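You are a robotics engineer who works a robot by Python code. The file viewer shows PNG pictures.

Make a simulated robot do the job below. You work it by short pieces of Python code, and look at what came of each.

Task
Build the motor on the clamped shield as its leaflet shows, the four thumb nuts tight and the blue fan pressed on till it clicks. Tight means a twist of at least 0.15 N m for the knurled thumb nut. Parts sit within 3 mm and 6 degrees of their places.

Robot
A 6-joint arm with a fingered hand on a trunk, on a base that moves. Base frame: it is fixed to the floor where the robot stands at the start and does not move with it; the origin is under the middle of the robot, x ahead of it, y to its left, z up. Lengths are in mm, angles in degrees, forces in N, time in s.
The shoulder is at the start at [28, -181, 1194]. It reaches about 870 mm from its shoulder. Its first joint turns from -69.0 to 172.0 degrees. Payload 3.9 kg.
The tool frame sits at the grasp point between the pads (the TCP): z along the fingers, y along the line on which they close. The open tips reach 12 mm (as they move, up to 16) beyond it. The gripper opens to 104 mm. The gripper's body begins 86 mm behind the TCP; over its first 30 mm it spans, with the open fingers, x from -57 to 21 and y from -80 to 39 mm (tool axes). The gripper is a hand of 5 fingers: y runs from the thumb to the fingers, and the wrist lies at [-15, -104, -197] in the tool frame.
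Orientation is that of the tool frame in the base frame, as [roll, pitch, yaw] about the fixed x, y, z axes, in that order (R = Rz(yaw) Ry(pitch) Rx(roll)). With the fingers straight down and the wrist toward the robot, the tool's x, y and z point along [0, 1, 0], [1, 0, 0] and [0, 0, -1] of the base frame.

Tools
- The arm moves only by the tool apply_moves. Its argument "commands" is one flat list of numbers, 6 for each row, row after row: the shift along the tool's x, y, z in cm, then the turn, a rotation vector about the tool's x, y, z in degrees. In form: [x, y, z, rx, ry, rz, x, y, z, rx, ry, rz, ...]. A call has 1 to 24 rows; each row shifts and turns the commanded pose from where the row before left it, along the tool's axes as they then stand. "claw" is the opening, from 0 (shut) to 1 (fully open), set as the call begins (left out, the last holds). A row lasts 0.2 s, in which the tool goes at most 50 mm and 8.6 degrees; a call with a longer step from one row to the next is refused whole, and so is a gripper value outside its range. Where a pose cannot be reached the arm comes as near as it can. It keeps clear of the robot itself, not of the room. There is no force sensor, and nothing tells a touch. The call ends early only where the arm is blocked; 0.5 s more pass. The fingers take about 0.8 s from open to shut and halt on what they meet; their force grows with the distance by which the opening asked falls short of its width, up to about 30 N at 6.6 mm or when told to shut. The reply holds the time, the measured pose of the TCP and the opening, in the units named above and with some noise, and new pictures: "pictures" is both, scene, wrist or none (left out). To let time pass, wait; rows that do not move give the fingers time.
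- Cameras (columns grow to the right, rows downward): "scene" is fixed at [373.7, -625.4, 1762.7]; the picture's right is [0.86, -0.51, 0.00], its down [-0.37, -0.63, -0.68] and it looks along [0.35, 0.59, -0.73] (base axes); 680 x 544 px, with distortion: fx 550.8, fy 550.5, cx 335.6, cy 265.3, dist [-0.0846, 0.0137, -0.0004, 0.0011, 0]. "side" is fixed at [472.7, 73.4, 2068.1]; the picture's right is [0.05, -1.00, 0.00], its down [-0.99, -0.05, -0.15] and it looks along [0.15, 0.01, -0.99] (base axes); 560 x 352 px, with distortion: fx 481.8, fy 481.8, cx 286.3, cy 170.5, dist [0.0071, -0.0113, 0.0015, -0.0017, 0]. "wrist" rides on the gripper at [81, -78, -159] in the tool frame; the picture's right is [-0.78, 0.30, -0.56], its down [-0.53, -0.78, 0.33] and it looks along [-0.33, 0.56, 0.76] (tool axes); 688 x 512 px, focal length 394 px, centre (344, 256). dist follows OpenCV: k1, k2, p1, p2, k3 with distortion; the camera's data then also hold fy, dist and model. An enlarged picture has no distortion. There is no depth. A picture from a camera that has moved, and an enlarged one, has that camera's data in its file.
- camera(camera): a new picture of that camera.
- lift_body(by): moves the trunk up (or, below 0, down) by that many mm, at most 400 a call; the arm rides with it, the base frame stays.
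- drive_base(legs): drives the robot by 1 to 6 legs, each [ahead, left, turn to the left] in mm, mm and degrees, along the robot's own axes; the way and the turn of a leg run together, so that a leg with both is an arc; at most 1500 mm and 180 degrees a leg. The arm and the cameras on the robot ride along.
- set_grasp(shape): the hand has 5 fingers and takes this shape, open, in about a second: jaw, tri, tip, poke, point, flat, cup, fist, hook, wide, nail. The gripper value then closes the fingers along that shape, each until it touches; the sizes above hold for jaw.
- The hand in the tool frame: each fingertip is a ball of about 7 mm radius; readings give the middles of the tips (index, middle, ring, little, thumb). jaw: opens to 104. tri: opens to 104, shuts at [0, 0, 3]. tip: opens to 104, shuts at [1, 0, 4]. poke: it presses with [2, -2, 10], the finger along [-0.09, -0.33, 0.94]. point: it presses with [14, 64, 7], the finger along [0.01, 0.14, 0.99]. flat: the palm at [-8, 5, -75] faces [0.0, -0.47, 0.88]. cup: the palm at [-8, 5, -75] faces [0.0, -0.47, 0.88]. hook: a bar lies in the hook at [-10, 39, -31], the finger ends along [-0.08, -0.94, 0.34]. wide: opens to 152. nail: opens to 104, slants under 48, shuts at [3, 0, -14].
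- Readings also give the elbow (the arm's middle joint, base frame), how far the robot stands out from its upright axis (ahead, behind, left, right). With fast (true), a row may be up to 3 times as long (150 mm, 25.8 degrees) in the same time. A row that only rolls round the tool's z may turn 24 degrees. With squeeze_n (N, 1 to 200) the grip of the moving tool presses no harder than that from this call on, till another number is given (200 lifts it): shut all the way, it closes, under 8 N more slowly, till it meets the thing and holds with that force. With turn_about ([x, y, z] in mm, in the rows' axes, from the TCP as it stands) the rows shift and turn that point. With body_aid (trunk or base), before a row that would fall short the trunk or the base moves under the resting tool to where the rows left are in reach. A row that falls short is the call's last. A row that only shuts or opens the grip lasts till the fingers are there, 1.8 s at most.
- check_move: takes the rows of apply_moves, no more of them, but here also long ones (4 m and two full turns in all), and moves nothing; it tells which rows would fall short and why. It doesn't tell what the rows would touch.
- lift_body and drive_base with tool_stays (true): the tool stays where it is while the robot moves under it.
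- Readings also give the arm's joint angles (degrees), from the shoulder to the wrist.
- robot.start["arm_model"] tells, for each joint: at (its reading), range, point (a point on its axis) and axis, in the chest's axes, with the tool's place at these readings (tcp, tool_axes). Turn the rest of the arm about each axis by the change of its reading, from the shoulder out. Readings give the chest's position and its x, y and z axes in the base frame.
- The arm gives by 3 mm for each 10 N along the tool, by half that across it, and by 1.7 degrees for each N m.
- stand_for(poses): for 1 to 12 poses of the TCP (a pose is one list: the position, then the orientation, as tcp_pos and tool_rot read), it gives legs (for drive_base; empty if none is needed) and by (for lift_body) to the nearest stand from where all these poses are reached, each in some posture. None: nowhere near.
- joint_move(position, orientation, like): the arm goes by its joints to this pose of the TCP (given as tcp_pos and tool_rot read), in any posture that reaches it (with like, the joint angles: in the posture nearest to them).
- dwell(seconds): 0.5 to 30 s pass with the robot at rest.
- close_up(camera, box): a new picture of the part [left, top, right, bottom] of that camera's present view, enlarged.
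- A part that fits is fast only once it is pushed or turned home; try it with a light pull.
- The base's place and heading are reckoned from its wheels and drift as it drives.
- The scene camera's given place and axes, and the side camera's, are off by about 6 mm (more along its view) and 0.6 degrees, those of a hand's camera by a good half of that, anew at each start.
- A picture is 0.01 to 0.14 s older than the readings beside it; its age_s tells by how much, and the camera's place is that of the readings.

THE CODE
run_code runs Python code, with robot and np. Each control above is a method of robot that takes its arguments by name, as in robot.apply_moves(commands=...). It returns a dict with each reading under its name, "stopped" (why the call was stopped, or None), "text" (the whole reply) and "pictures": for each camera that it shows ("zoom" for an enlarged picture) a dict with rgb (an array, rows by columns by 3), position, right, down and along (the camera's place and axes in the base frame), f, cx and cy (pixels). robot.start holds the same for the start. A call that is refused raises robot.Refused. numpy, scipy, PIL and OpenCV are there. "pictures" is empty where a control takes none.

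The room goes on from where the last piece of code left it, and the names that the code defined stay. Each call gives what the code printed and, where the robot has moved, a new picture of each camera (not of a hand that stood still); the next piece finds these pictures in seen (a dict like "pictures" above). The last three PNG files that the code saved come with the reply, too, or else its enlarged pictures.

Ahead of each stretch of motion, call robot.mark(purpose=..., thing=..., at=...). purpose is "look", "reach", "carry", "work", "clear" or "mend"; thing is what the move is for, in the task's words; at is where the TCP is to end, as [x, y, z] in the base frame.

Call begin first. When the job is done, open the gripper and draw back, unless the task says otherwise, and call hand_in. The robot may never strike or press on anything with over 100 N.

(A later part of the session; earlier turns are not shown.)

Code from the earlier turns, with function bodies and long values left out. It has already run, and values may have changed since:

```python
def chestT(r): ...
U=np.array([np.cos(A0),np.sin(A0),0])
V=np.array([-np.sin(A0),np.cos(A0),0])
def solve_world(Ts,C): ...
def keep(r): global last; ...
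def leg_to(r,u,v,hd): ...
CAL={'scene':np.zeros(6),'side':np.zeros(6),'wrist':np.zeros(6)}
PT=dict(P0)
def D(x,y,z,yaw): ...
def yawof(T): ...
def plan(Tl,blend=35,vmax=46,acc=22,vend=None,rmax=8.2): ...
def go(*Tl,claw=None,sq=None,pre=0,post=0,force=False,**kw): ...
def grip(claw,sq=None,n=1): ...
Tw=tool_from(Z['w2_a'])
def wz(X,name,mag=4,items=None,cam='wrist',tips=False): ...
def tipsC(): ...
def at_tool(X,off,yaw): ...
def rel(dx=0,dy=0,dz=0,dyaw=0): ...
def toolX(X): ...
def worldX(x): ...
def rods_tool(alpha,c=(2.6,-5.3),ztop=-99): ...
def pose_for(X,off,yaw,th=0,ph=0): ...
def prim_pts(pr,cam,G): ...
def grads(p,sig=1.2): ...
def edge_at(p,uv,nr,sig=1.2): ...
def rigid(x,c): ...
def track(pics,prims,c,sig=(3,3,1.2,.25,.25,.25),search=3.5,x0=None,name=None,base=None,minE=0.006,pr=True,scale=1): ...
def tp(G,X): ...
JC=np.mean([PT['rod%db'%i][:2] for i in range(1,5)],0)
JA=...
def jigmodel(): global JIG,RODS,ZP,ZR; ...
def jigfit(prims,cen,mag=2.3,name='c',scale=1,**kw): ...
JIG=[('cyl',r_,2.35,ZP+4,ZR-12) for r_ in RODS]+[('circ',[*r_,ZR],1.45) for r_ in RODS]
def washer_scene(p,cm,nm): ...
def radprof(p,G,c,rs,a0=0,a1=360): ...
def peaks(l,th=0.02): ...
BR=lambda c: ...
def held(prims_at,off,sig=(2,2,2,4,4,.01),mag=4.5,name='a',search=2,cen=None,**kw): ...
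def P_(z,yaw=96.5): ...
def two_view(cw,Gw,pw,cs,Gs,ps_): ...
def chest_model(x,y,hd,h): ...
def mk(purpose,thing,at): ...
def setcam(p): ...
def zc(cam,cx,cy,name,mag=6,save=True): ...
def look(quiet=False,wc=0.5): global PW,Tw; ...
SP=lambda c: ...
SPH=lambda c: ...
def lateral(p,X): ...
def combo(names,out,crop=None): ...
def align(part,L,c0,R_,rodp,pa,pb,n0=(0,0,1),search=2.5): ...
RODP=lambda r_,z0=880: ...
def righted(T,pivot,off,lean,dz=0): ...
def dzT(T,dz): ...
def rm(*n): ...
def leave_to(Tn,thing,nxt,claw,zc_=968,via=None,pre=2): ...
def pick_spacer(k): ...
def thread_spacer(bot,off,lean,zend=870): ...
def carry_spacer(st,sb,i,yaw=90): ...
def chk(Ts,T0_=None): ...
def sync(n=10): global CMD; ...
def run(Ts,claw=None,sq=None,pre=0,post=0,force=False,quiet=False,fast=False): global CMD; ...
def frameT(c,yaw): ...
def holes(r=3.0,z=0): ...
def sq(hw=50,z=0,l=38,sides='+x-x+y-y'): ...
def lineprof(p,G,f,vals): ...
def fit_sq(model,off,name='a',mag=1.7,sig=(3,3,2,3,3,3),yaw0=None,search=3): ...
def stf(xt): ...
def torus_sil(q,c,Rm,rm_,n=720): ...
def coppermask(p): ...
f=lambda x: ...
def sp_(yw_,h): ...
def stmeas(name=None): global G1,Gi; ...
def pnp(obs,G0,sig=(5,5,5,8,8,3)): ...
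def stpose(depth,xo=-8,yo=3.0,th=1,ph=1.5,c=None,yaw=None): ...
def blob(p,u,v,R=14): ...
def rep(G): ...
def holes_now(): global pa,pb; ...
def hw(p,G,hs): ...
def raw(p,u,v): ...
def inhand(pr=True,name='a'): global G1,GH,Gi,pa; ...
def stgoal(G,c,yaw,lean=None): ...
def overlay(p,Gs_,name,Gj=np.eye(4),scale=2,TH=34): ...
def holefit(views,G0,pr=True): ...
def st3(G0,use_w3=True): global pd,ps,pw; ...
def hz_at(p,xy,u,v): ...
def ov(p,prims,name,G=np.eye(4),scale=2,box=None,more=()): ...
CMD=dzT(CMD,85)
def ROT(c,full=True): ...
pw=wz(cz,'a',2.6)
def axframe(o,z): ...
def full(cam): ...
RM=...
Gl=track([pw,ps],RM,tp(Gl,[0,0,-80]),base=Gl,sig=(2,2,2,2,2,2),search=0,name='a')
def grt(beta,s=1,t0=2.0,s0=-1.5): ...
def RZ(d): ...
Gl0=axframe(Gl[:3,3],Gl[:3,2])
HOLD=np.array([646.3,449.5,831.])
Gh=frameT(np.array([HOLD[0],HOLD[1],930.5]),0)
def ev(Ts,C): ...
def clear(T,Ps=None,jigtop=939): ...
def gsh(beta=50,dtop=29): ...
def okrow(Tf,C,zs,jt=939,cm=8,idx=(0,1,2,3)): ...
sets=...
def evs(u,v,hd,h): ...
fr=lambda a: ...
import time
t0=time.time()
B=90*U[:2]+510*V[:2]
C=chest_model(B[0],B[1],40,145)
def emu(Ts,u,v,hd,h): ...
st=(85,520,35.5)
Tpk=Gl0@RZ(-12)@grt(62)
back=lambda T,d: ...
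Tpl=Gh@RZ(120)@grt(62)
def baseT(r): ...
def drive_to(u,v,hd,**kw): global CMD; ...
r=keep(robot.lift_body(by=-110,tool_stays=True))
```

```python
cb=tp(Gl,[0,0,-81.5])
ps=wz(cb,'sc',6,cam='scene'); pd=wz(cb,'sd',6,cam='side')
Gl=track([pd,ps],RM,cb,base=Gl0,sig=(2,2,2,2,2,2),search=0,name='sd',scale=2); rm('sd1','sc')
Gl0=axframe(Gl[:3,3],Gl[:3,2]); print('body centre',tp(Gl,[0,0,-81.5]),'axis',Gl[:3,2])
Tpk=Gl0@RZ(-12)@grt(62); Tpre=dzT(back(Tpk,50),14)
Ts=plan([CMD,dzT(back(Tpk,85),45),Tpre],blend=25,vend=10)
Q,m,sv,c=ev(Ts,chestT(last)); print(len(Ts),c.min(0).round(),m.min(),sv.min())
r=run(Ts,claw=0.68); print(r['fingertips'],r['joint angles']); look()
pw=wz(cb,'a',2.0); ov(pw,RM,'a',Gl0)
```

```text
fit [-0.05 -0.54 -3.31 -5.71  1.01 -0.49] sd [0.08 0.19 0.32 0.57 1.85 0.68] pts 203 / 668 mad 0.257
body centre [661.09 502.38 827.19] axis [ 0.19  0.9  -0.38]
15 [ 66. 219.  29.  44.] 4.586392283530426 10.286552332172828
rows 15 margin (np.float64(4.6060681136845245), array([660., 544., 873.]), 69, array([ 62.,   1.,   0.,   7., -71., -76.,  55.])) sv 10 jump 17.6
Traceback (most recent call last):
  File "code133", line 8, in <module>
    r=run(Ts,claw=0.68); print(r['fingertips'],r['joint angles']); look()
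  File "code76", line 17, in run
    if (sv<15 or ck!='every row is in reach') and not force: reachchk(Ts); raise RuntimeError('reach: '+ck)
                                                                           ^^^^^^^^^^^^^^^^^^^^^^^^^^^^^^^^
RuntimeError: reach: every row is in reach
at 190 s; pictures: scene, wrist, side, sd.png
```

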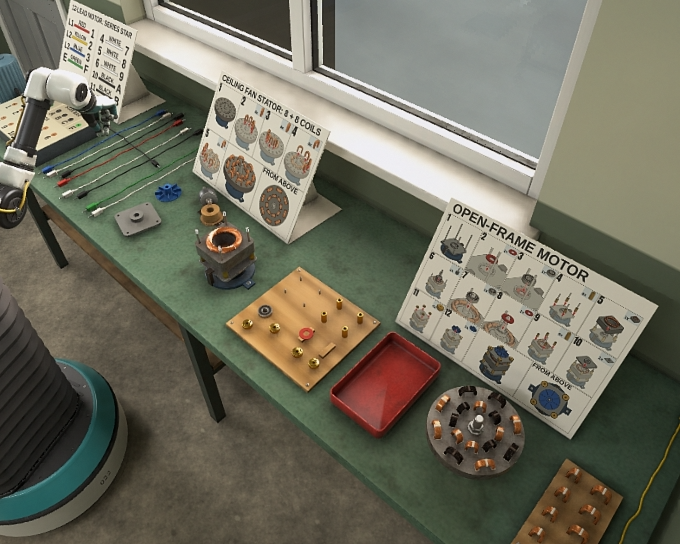

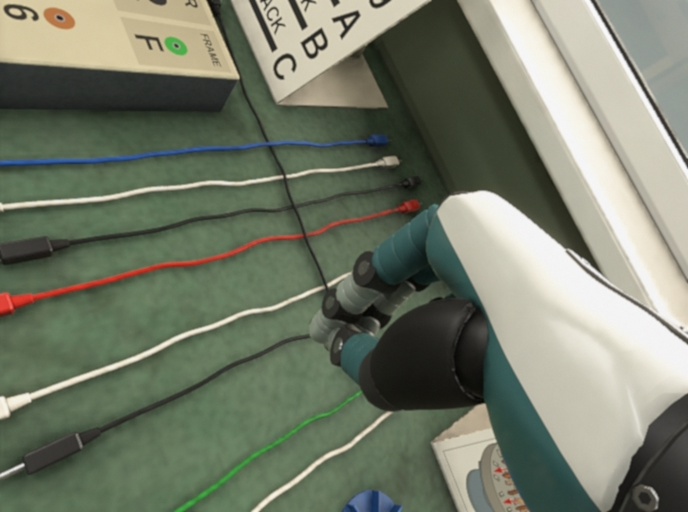

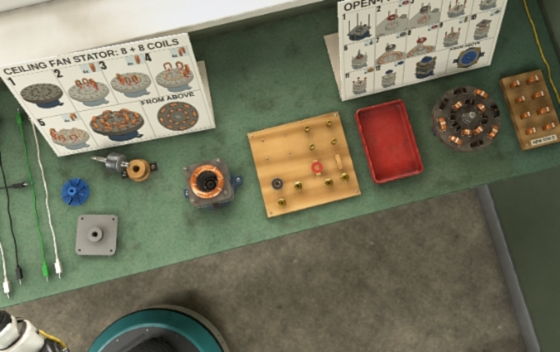

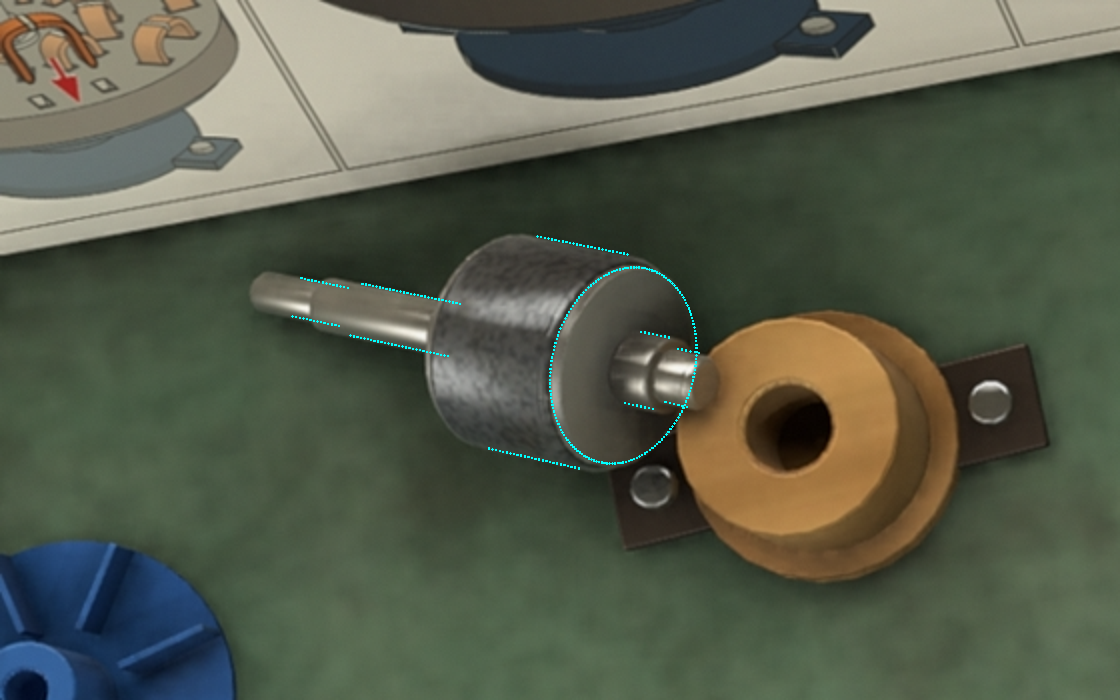

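```python
azr,elr=np.radians(78.4),np.radians(-16.6); a_=np.array([np.cos(azr)*np.cos(elr),np.sin(azr)*np.cos(elr),np.sin(elr)]); cb=np.array([661.2,502.4,829.0])
Gl0=axframe(cb+81.5*a_,a_); ov(pd,RM,'sd',Gl0)
for beta in (62,66):
  for psi in (-12,-20):
    Tpk=Gl0@RZ(psi)@grt(beta)
    Ts=[dzT(Tpk,90),dzT(Tpk,48),dzT(back(Tpk,10),40),Tpk]; Q,m,sv,c=ev(Ts,chestT(last)); print(beta,psi,Q[:,3].round(),sv.round(),m.round(),c.min(0).round(),'thumb/finger tip z',[round(tp(Tpk,t)[2]) for t in ([0,-42,2.5],[8.7,42,4],[-9,42,4])])
```

```text
62 -12 [46. 38. 37. 25.] [67. 57. 54. 38.] [28. 28. 27. 23.] [ 25. 174.  18.  32.] thumb/finger tip z [820, 830, 842]
62 -20 [51. 43. 42. 31.] [73. 63. 62. 47.] [27. 27. 26. 27.] [ 18. 174.  24.  20.] thumb/finger tip z [815, 836, 848]
66 -12 [51. 44. 43. 33.] [73. 65. 63. 50.] [28. 28. 27. 28.] [ 26. 170.  20.  39.] thumb/finger tip z [820, 830, 842]
66 -20 [55. 49. 48. 38.] [78. 70. 69. 57.] [28. 28. 27. 28.] [ 19. 170.  26.  25.] thumb/finger tip z [815, 836, 847]
at 190 s; pictures: sd.png
```

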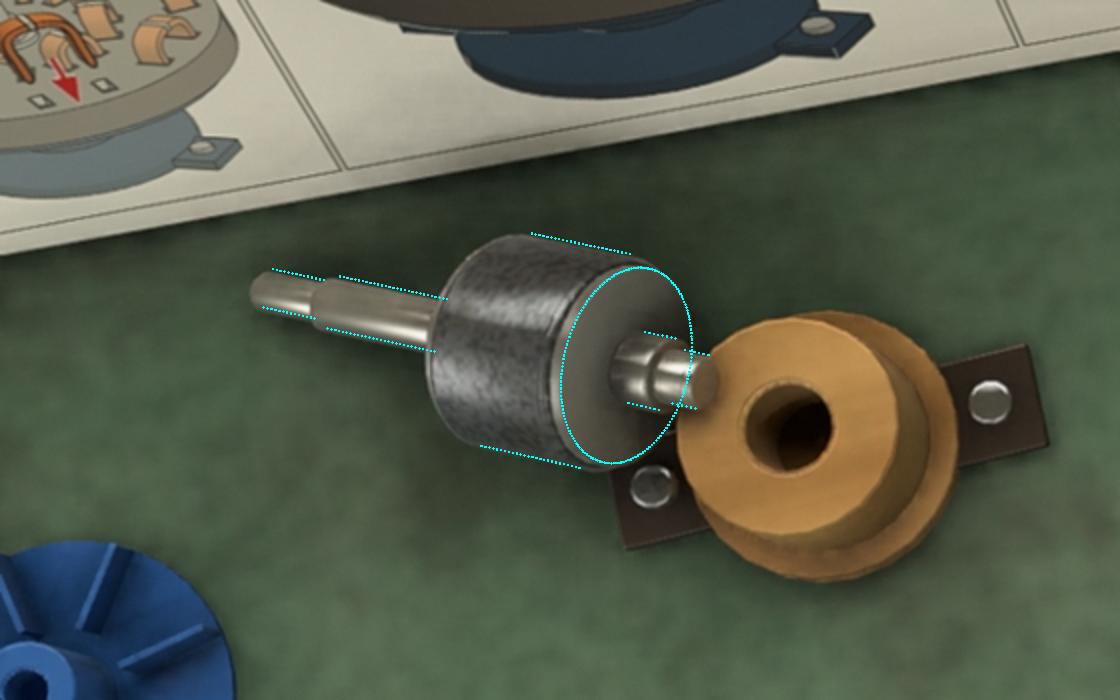

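```python
GRT=grt(63); Tpk=Gl0@RZ(-17)@GRT; Tpre=dzT(Tpk,50)
mk('mend','rotor',Tpk[:3,3])
Tm=dzT(Tpk,90); Tm[:2,3]+=[-25,15]
Ts=plan([CMD,Tm,Tpre],blend=30,vend=10)
Q,m,sv,c=ev(Ts,chestT(last)); print(len(Ts),c.min(0).round(),m.min(),sv.min())
r=run(Ts,claw=0.70); print(r['fingertips'],r['joint angles']); look()
pw=wz(cb,'a',2.0); ov(pw,RM,'a',Gl0,more=[([('circ',[*HOLD[:2],831.5],24),('circ',[*HOLD[:2],831.5],9.5)],np.eye(4),'yellow')])
ps=wz(cb+[0,0,30],'sc',5,cam='scene',tips=True)
```

```text
14 [ 71. 173.  46.  67.] 12.712932319721084 63.884118321616434
t 193.3 n 14 pos [660.1, 502.8, 879.8] rot [158.1, 42.2, 67.7] w 72.1 dev [-0.9 -1.7 -0.6] m 13 sv 64
[[8.9, 43.0, 4.2], [-8.6, 44.2, 3.9], [-25.2, -7.2, -55.0], [-35.5, -9.0, -62.4], [-0.1, -45.3, 3.0]] [43.2, 4.0, 0.0, 44.2, -65.1, -76.3, 43.2]
   read-cmd [-0.4 -1.5 -0. ] rot [ 0.02  0.17 -0.55]
at 193 s; pictures: scene, wrist, side, a.png, sc.png
```

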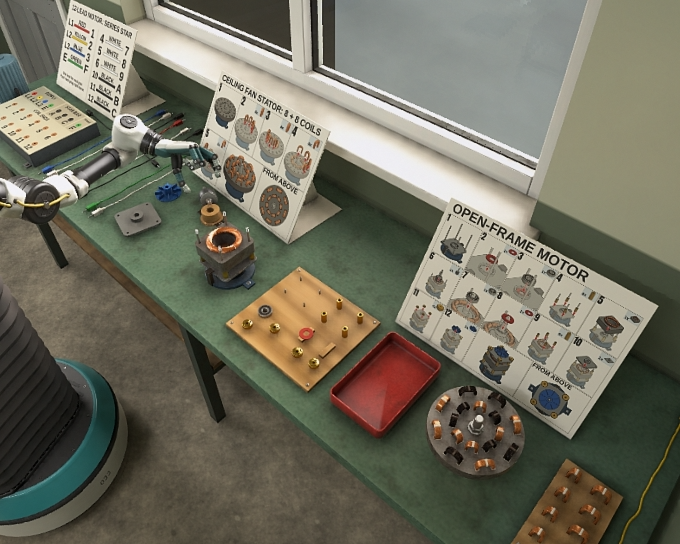

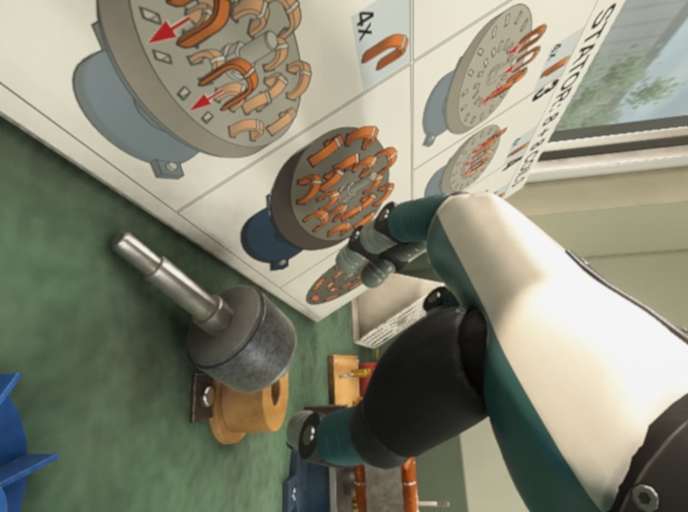

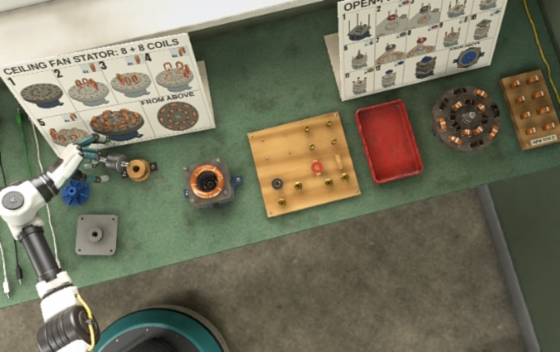

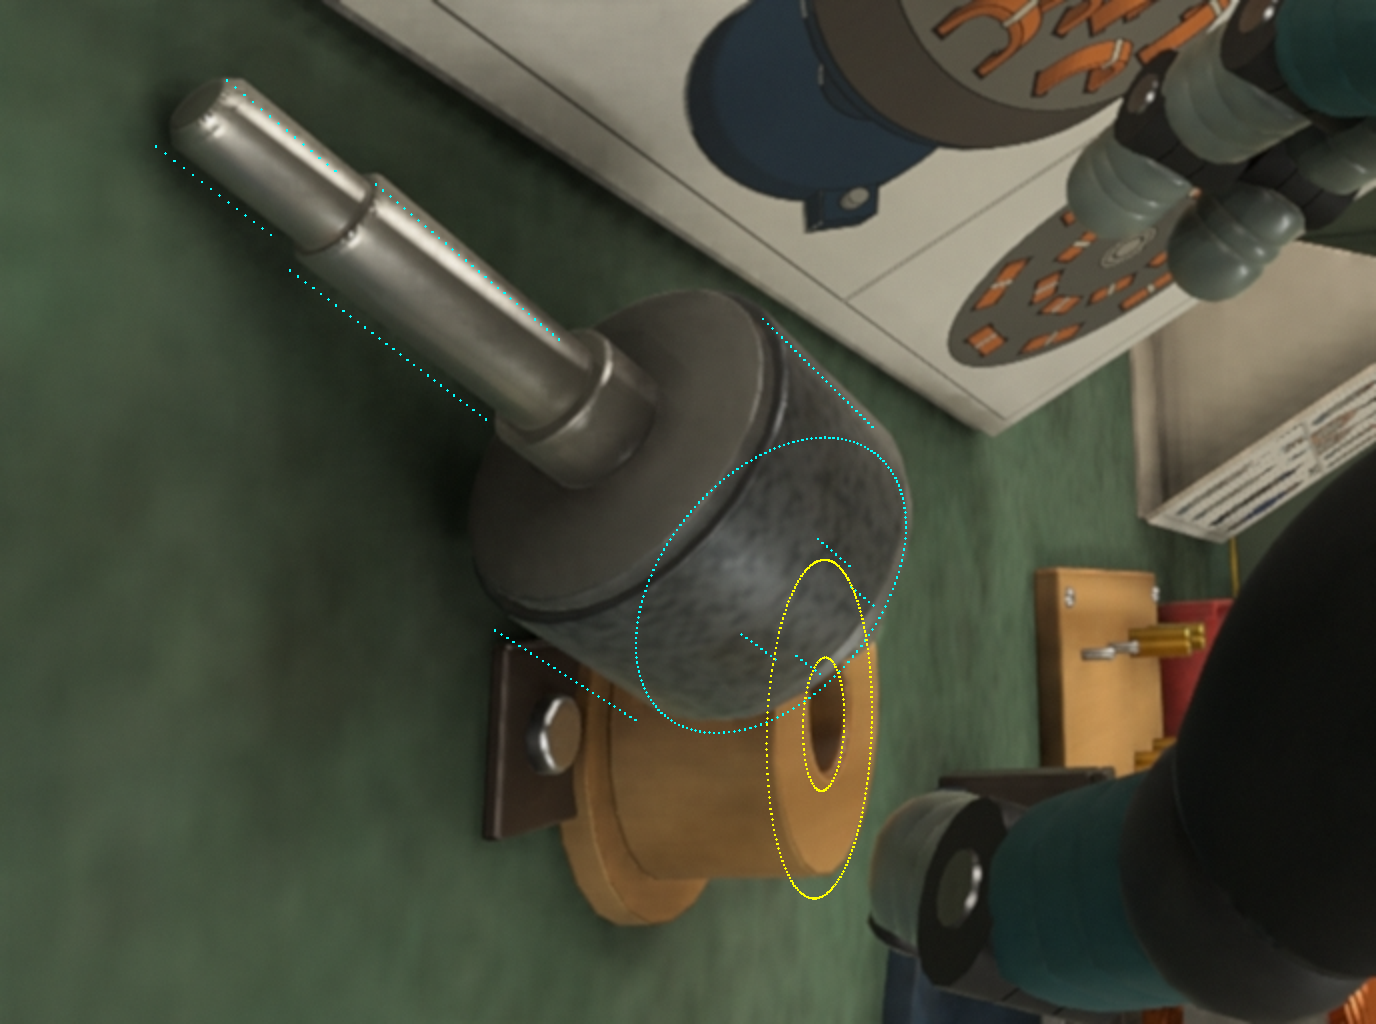

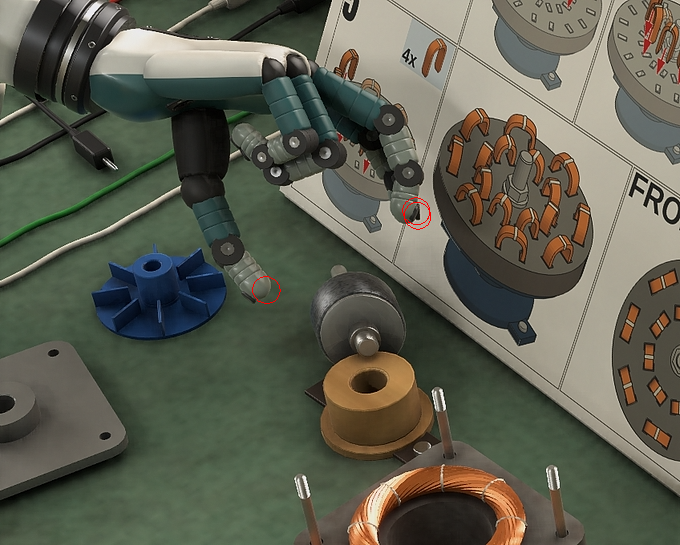

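```python
RM2=[('cyl',[0,0],4.4,-17,-3,1.0),('cyl',[0,0],5.9,-50,-21,1.0),('cyl',[0,0],23.75,-94,-68,1.0),('circ',[0,0,-63.5],21.7),('circ',[0,0,-52.1],7.6),('cyl',[0,0],7.9,-62,-54,1.0)]
Gw=track([pw],RM2,cb,base=Gl0,sig=(4,4,1,.7,.7,.7),search=6,name='a',scale=2)
print('body centre seen from the hand',tp(Gw,[0,0,-81.5]),'map',cb,'axis',Gw[:3,2])
pd=wz(cb+[0,0,30],'sd',6,cam='side',tips=True)
print(tipsC()[[0,1,4]], CAL['odo'])
```

```text
fit [ 2.22 -3.84 -0.01  0.21  0.17  0.68] sd [0.2  0.41 0.25 0.27 0.66 0.27] pts 197 / 383 mad 0.145
body centre seen from the hand [663.42 498.56 828.99] map [661.2 502.4 829. ] axis [ 0.18  0.94 -0.28]
[[704.76 501.64 883.46]
 [700.95 489.71 895.74]
 [617.92 506.91 865.84]] [-4.52 -9.13 -0.63]
at 193 s; pictures: a.png, sd.png
```

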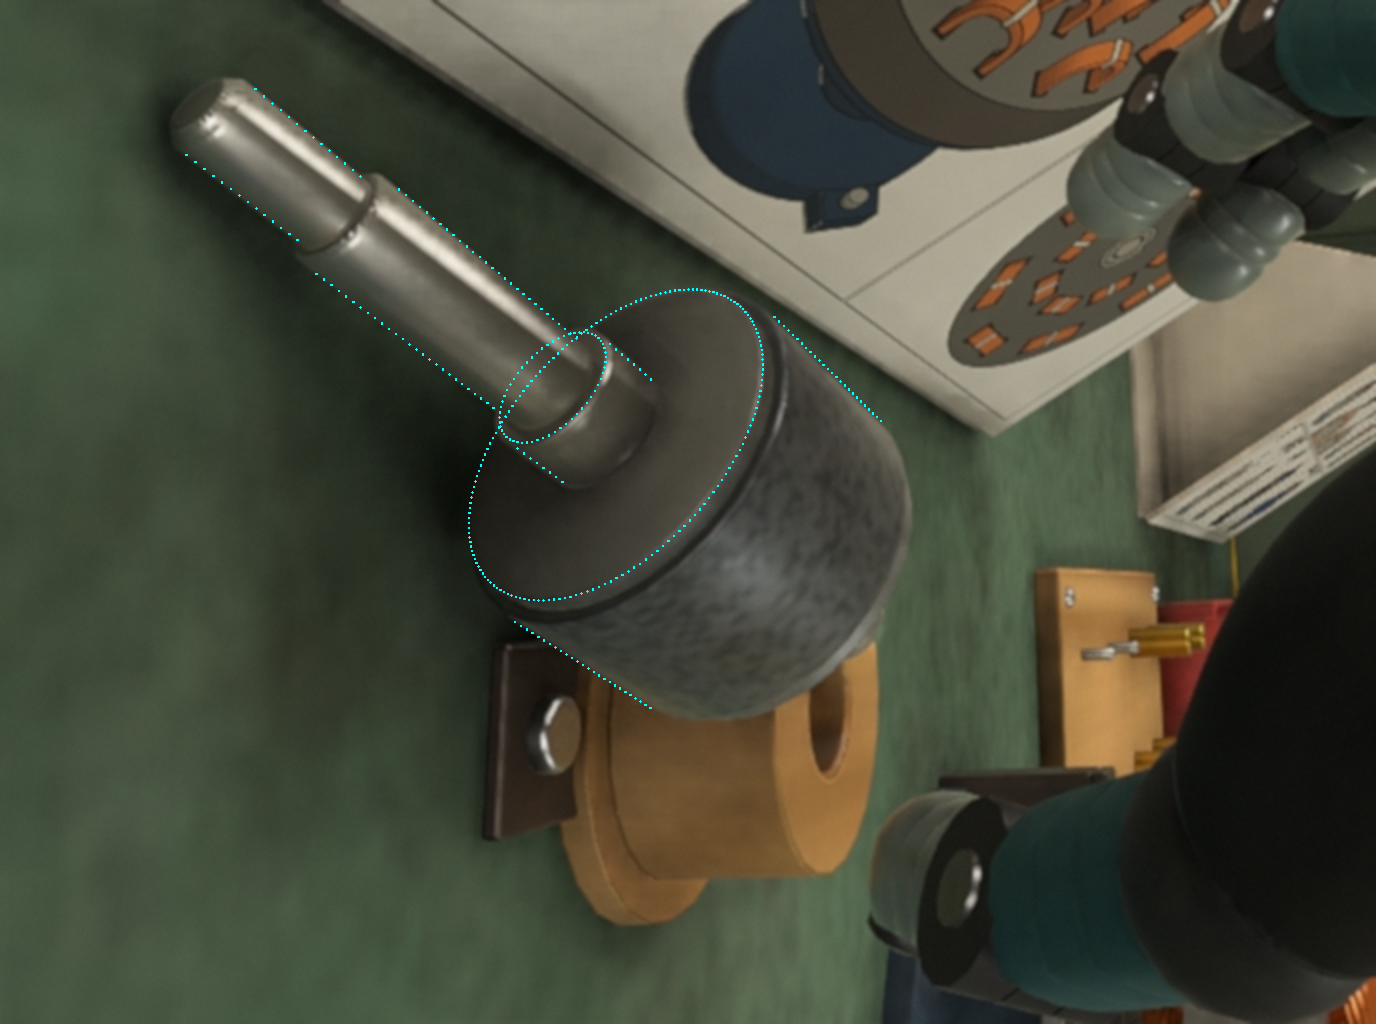

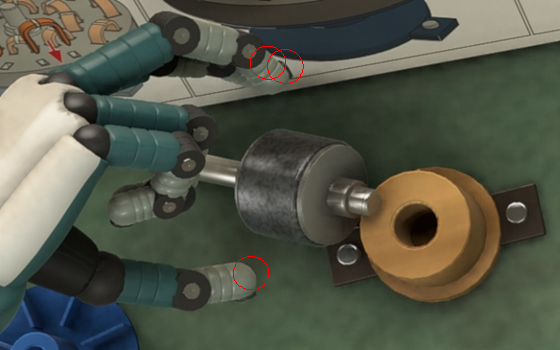

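```python
def remap(dx,dy,dyaw=0,about=None):
    """move everything in my map (and the fixed cameras) by this much"""
    global JC,JA,RODS,JIG,HOLD,Gh
    M=RZ(dyaw); ab=np.r_[(JC if about is None else about)[:2],0]; M[:3,3]=ab-M[:3,:3]@ab+[dx,dy,0]
    f2=lambda p:tp(M,[p[0],p[1],0])[:2]
    JC=f2(JC); JA=JA+dyaw; RODS=[f2(r_) for r_ in RODS]; HOLD=tp(M,HOLD); Gh=frameT(np.array([HOLD[0],HOLD[1],930.5]),0)
    for k in PT: PT[k]=tp(M,PT[k])
    JIG=[('cyl',r_,2.35,900,927.3) for r_ in RODS]+[('circ',[*r_,939.3],1.45) for r_ in RODS]
    o=CAL['odo']; B=np.array([72,285,0.]); nb=tp(M,B+[o[0],o[1],0])-B; CAL['odo']=np.array([nb[0],nb[1],o[2]+dyaw]); return M
M_=remap(2.5,-4.2); cb=tp(M_,cb); Gl0=M_@Gl0
Tpk=Gl0@RZ(-17)@GRT; Tpk[:3,3]+=CMD[:3,3]-Tw[:3,3]
r=go(dzT(Tpk,30),Tpk,blend=10,vmax=16,acc=10,vend=6); look()
print('body centre in tool',toolX(cb))
pw=wz(cb,'a',2.0); ov(pw,RM2,'a',Gl0); ps=wz(cb+[0,0,15],'sc',6,cam='scene',tips=True); pd=wz(cb+[0,0,15],'sd',6,cam='side',tips=True)
```

```text
t 194.5 n 5 pos [662.3, 500.6, 830.3] rot [158.1, 42.2, 67.7] w 72.1 dev [-1.4 -0.4 -0.1] m 27 sv 47
   read-cmd [-1.5 -0.4 -0.7] rot [ 0.07  0.16 -0.56]
body centre in tool [-0.88  0.69  2.69]
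at 195 s; pictures: scene, wrist, side, a.png, sc.png, sd.png
```

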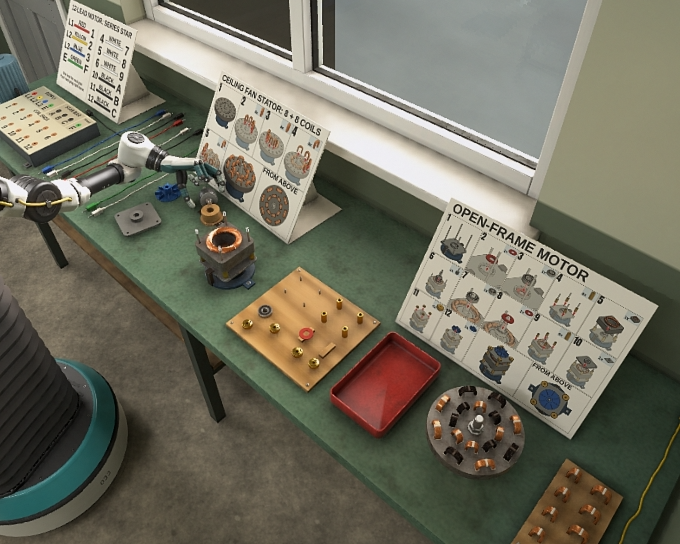

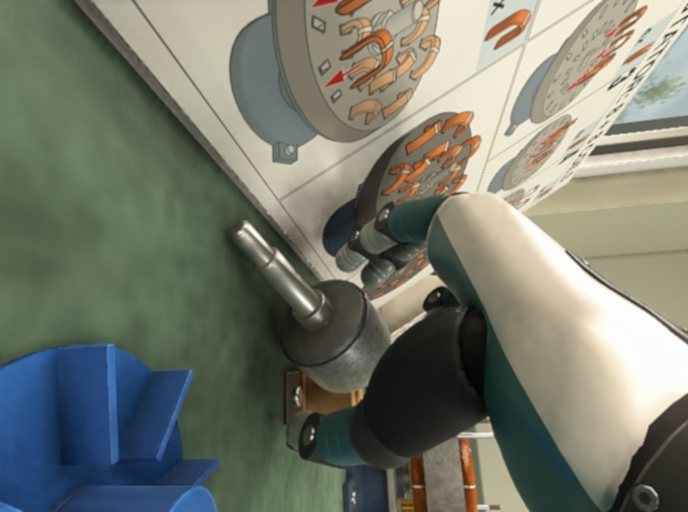

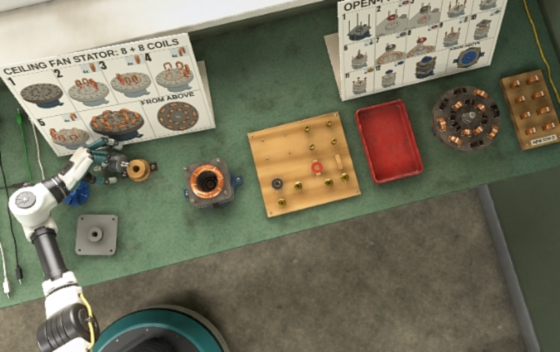

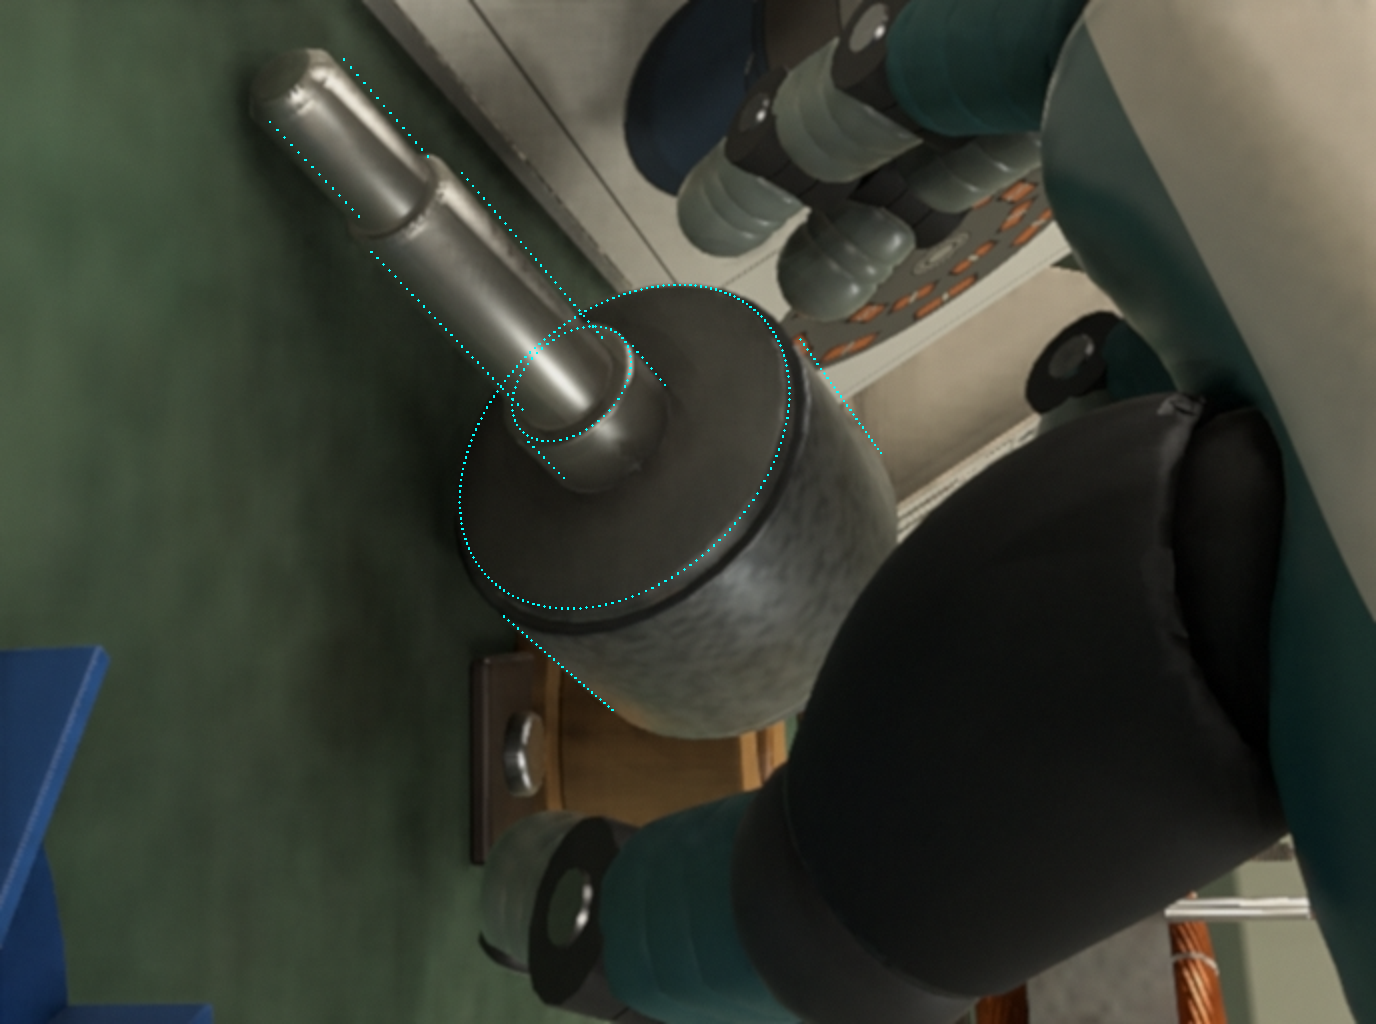

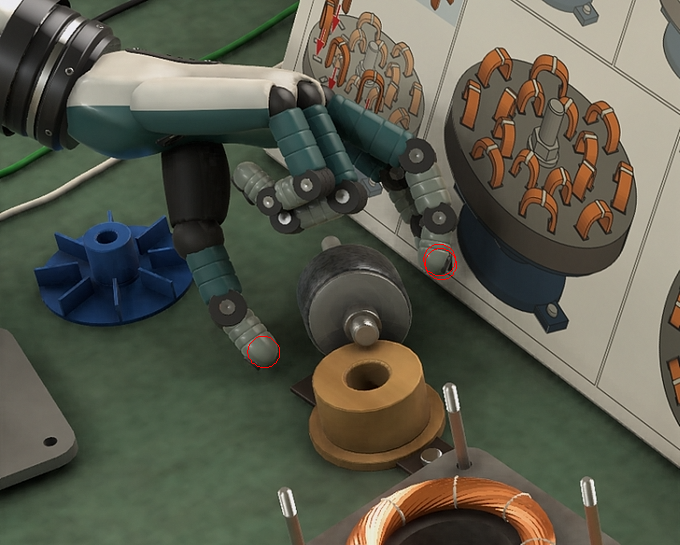

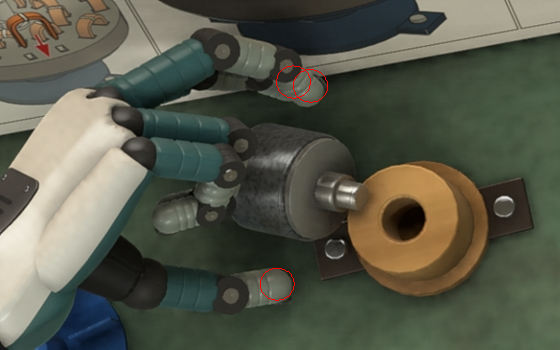

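```python
r=grip(0.37,20,n=3); print(r['fingertips'])
look(); pw=wz(cb,'a',2.0)
Gw=track([pw],RM2,cb,base=Gl0,sig=(2,2,2,3,3,3),search=3); GHr=np.linalg.inv(Tw)@Gw; print('centre',toolX(tp(Gw,[0,0,-81.5])),'axis',GHr[:3,2])
if abs(r['gripper_width']-46)<5:
    r=go(rel(0,0,30),vmax=10,acc=5); print(r['fingertips'])
    look(); cb2=tp(Tw@GHr,[0,0,-81.5]); pw=wz(cb2,'a',2.0)
    Gw=track([pw],RM2,cb2,base=Tw@GHr,sig=(2,2,2,3,3,3),search=2,name='a',scale=2); GHr=np.linalg.inv(Tw)@Gw; print('centre',toolX(tp(Gw,[0,0,-81.5])),'axis',GHr[:3,2])
    ps=wz(cb2,'sc',6,cam='scene'); ov(ps,RM+RM2,'sc',Gw); pd=wz(cb2,'sd',6,cam='side'); ov(pd,RM+RM2,'sd',Gw)
```

```text
t 196.3 n 3 pos [662.7, 501.0, 830.6] rot [158.1, 42.2, 67.8] w 40.7 dev [-1.  -0.   0.2] m 28 sv 49
   tips [[9.0, 28.7, 3.9], [-8.8, 28.8, 3.8], [0.2, -27.0, 3.7]]
[[9.0, 28.7, 3.9], [-8.8, 28.8, 3.8], [-24.2, -5.9, -64.5], [-35.9, -7.7, -70.3], [0.2, -27.0, 3.7]]
   read-cmd [-1.2  0.1 -0.3] rot [ 0.08  0.16 -0.46]
   fit [-0.35 -0.37 -0.81 -0.13  0.07  0.35] sd [0.28 0.5  0.17 0.61 2.82 0.9 ] pts 162 / 383 mad 0.168
centre [-0.78 -0.01  3.75] axis [ 0.89 -0.01 -0.45]
at 196 s; pictures: scene, wrist, side, a.png
```

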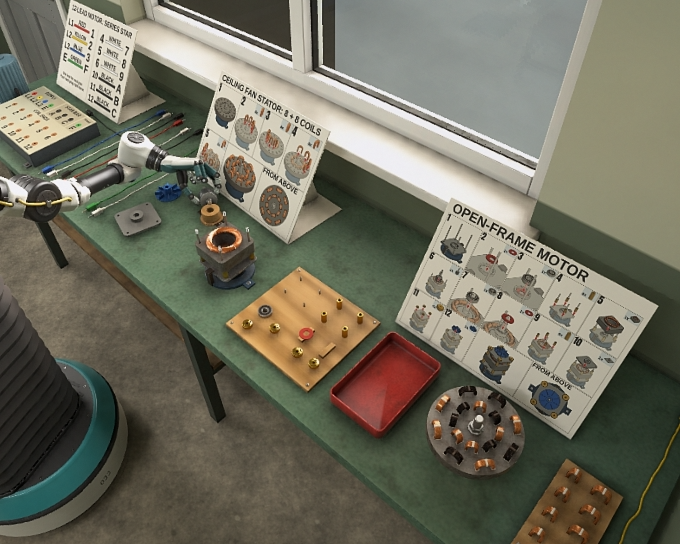

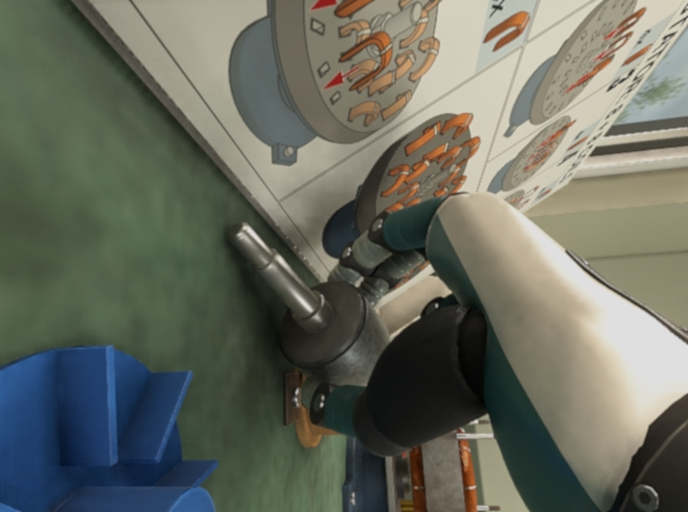

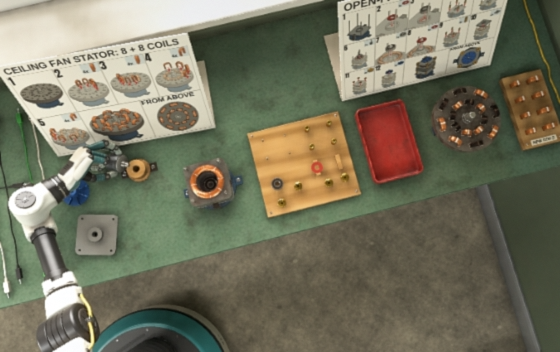

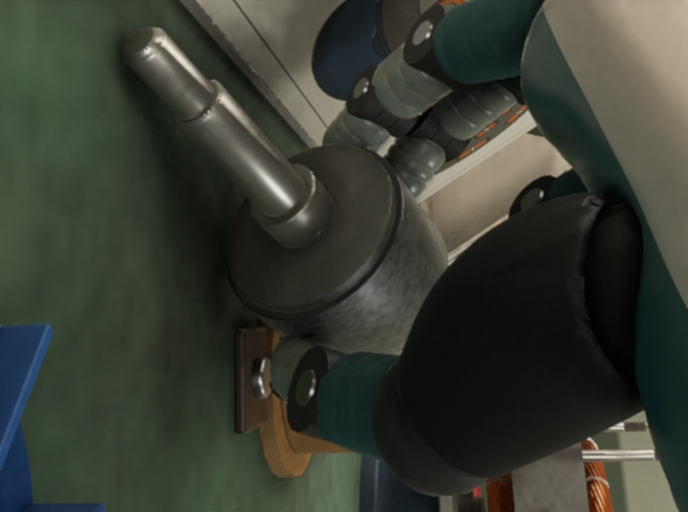

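```python
r=go(rel(0,0,30),vmax=10,acc=5); print(r['fingertips'])
look(); cb2=tp(Tw@GHr,[0,0,-81.5]); pw=wz(cb2,'a',2.0)
Gw=track([pw],RM2,cb2,base=Tw@GHr,sig=(2,2,2,3,3,3),search=2,name='a',scale=2); GHr=np.linalg.inv(Tw)@Gw; print('centre',toolX(tp(Gw,[0,0,-81.5])),'axis',GHr[:3,2])
ps=wz(cb2,'sc',6,cam='scene'); ov(ps,RM+RM2,'sc',Gw); pd=wz(cb2,'sd',6,cam='side'); ov(pd,RM+RM2,'sd',Gw)
```

```text
t 198.6 n 5 pos [663.2, 500.9, 859.2] rot [158.2, 42.2, 68.0] w 41.0 dev [-0.5 -0.1 -1.2] m 28 sv 51
[[9.4, 27.8, 3.9], [-9.3, 28.4, 4.2], [-24.7, -4.5, -65.7], [-36.2, -5.5, -71.0], [-0.3, -29.3, 2.9]]
   read-cmd [-0.7 -0.2 -0.7] rot [ 0.05  0.22 -0.38]
   fit [-1.28  0.54 -1.72  1.86 -0.47 -0.29] sd [0.3  0.54 0.18 0.62 2.83 0.87] pts 110 / 383 mad 0.159
centre [ 0.39 -1.77  4.4 ] axis [ 0.88  0.   -0.48]
at 199 s; pictures: scene, wrist, side, a.png, sc.png, sd.png
```

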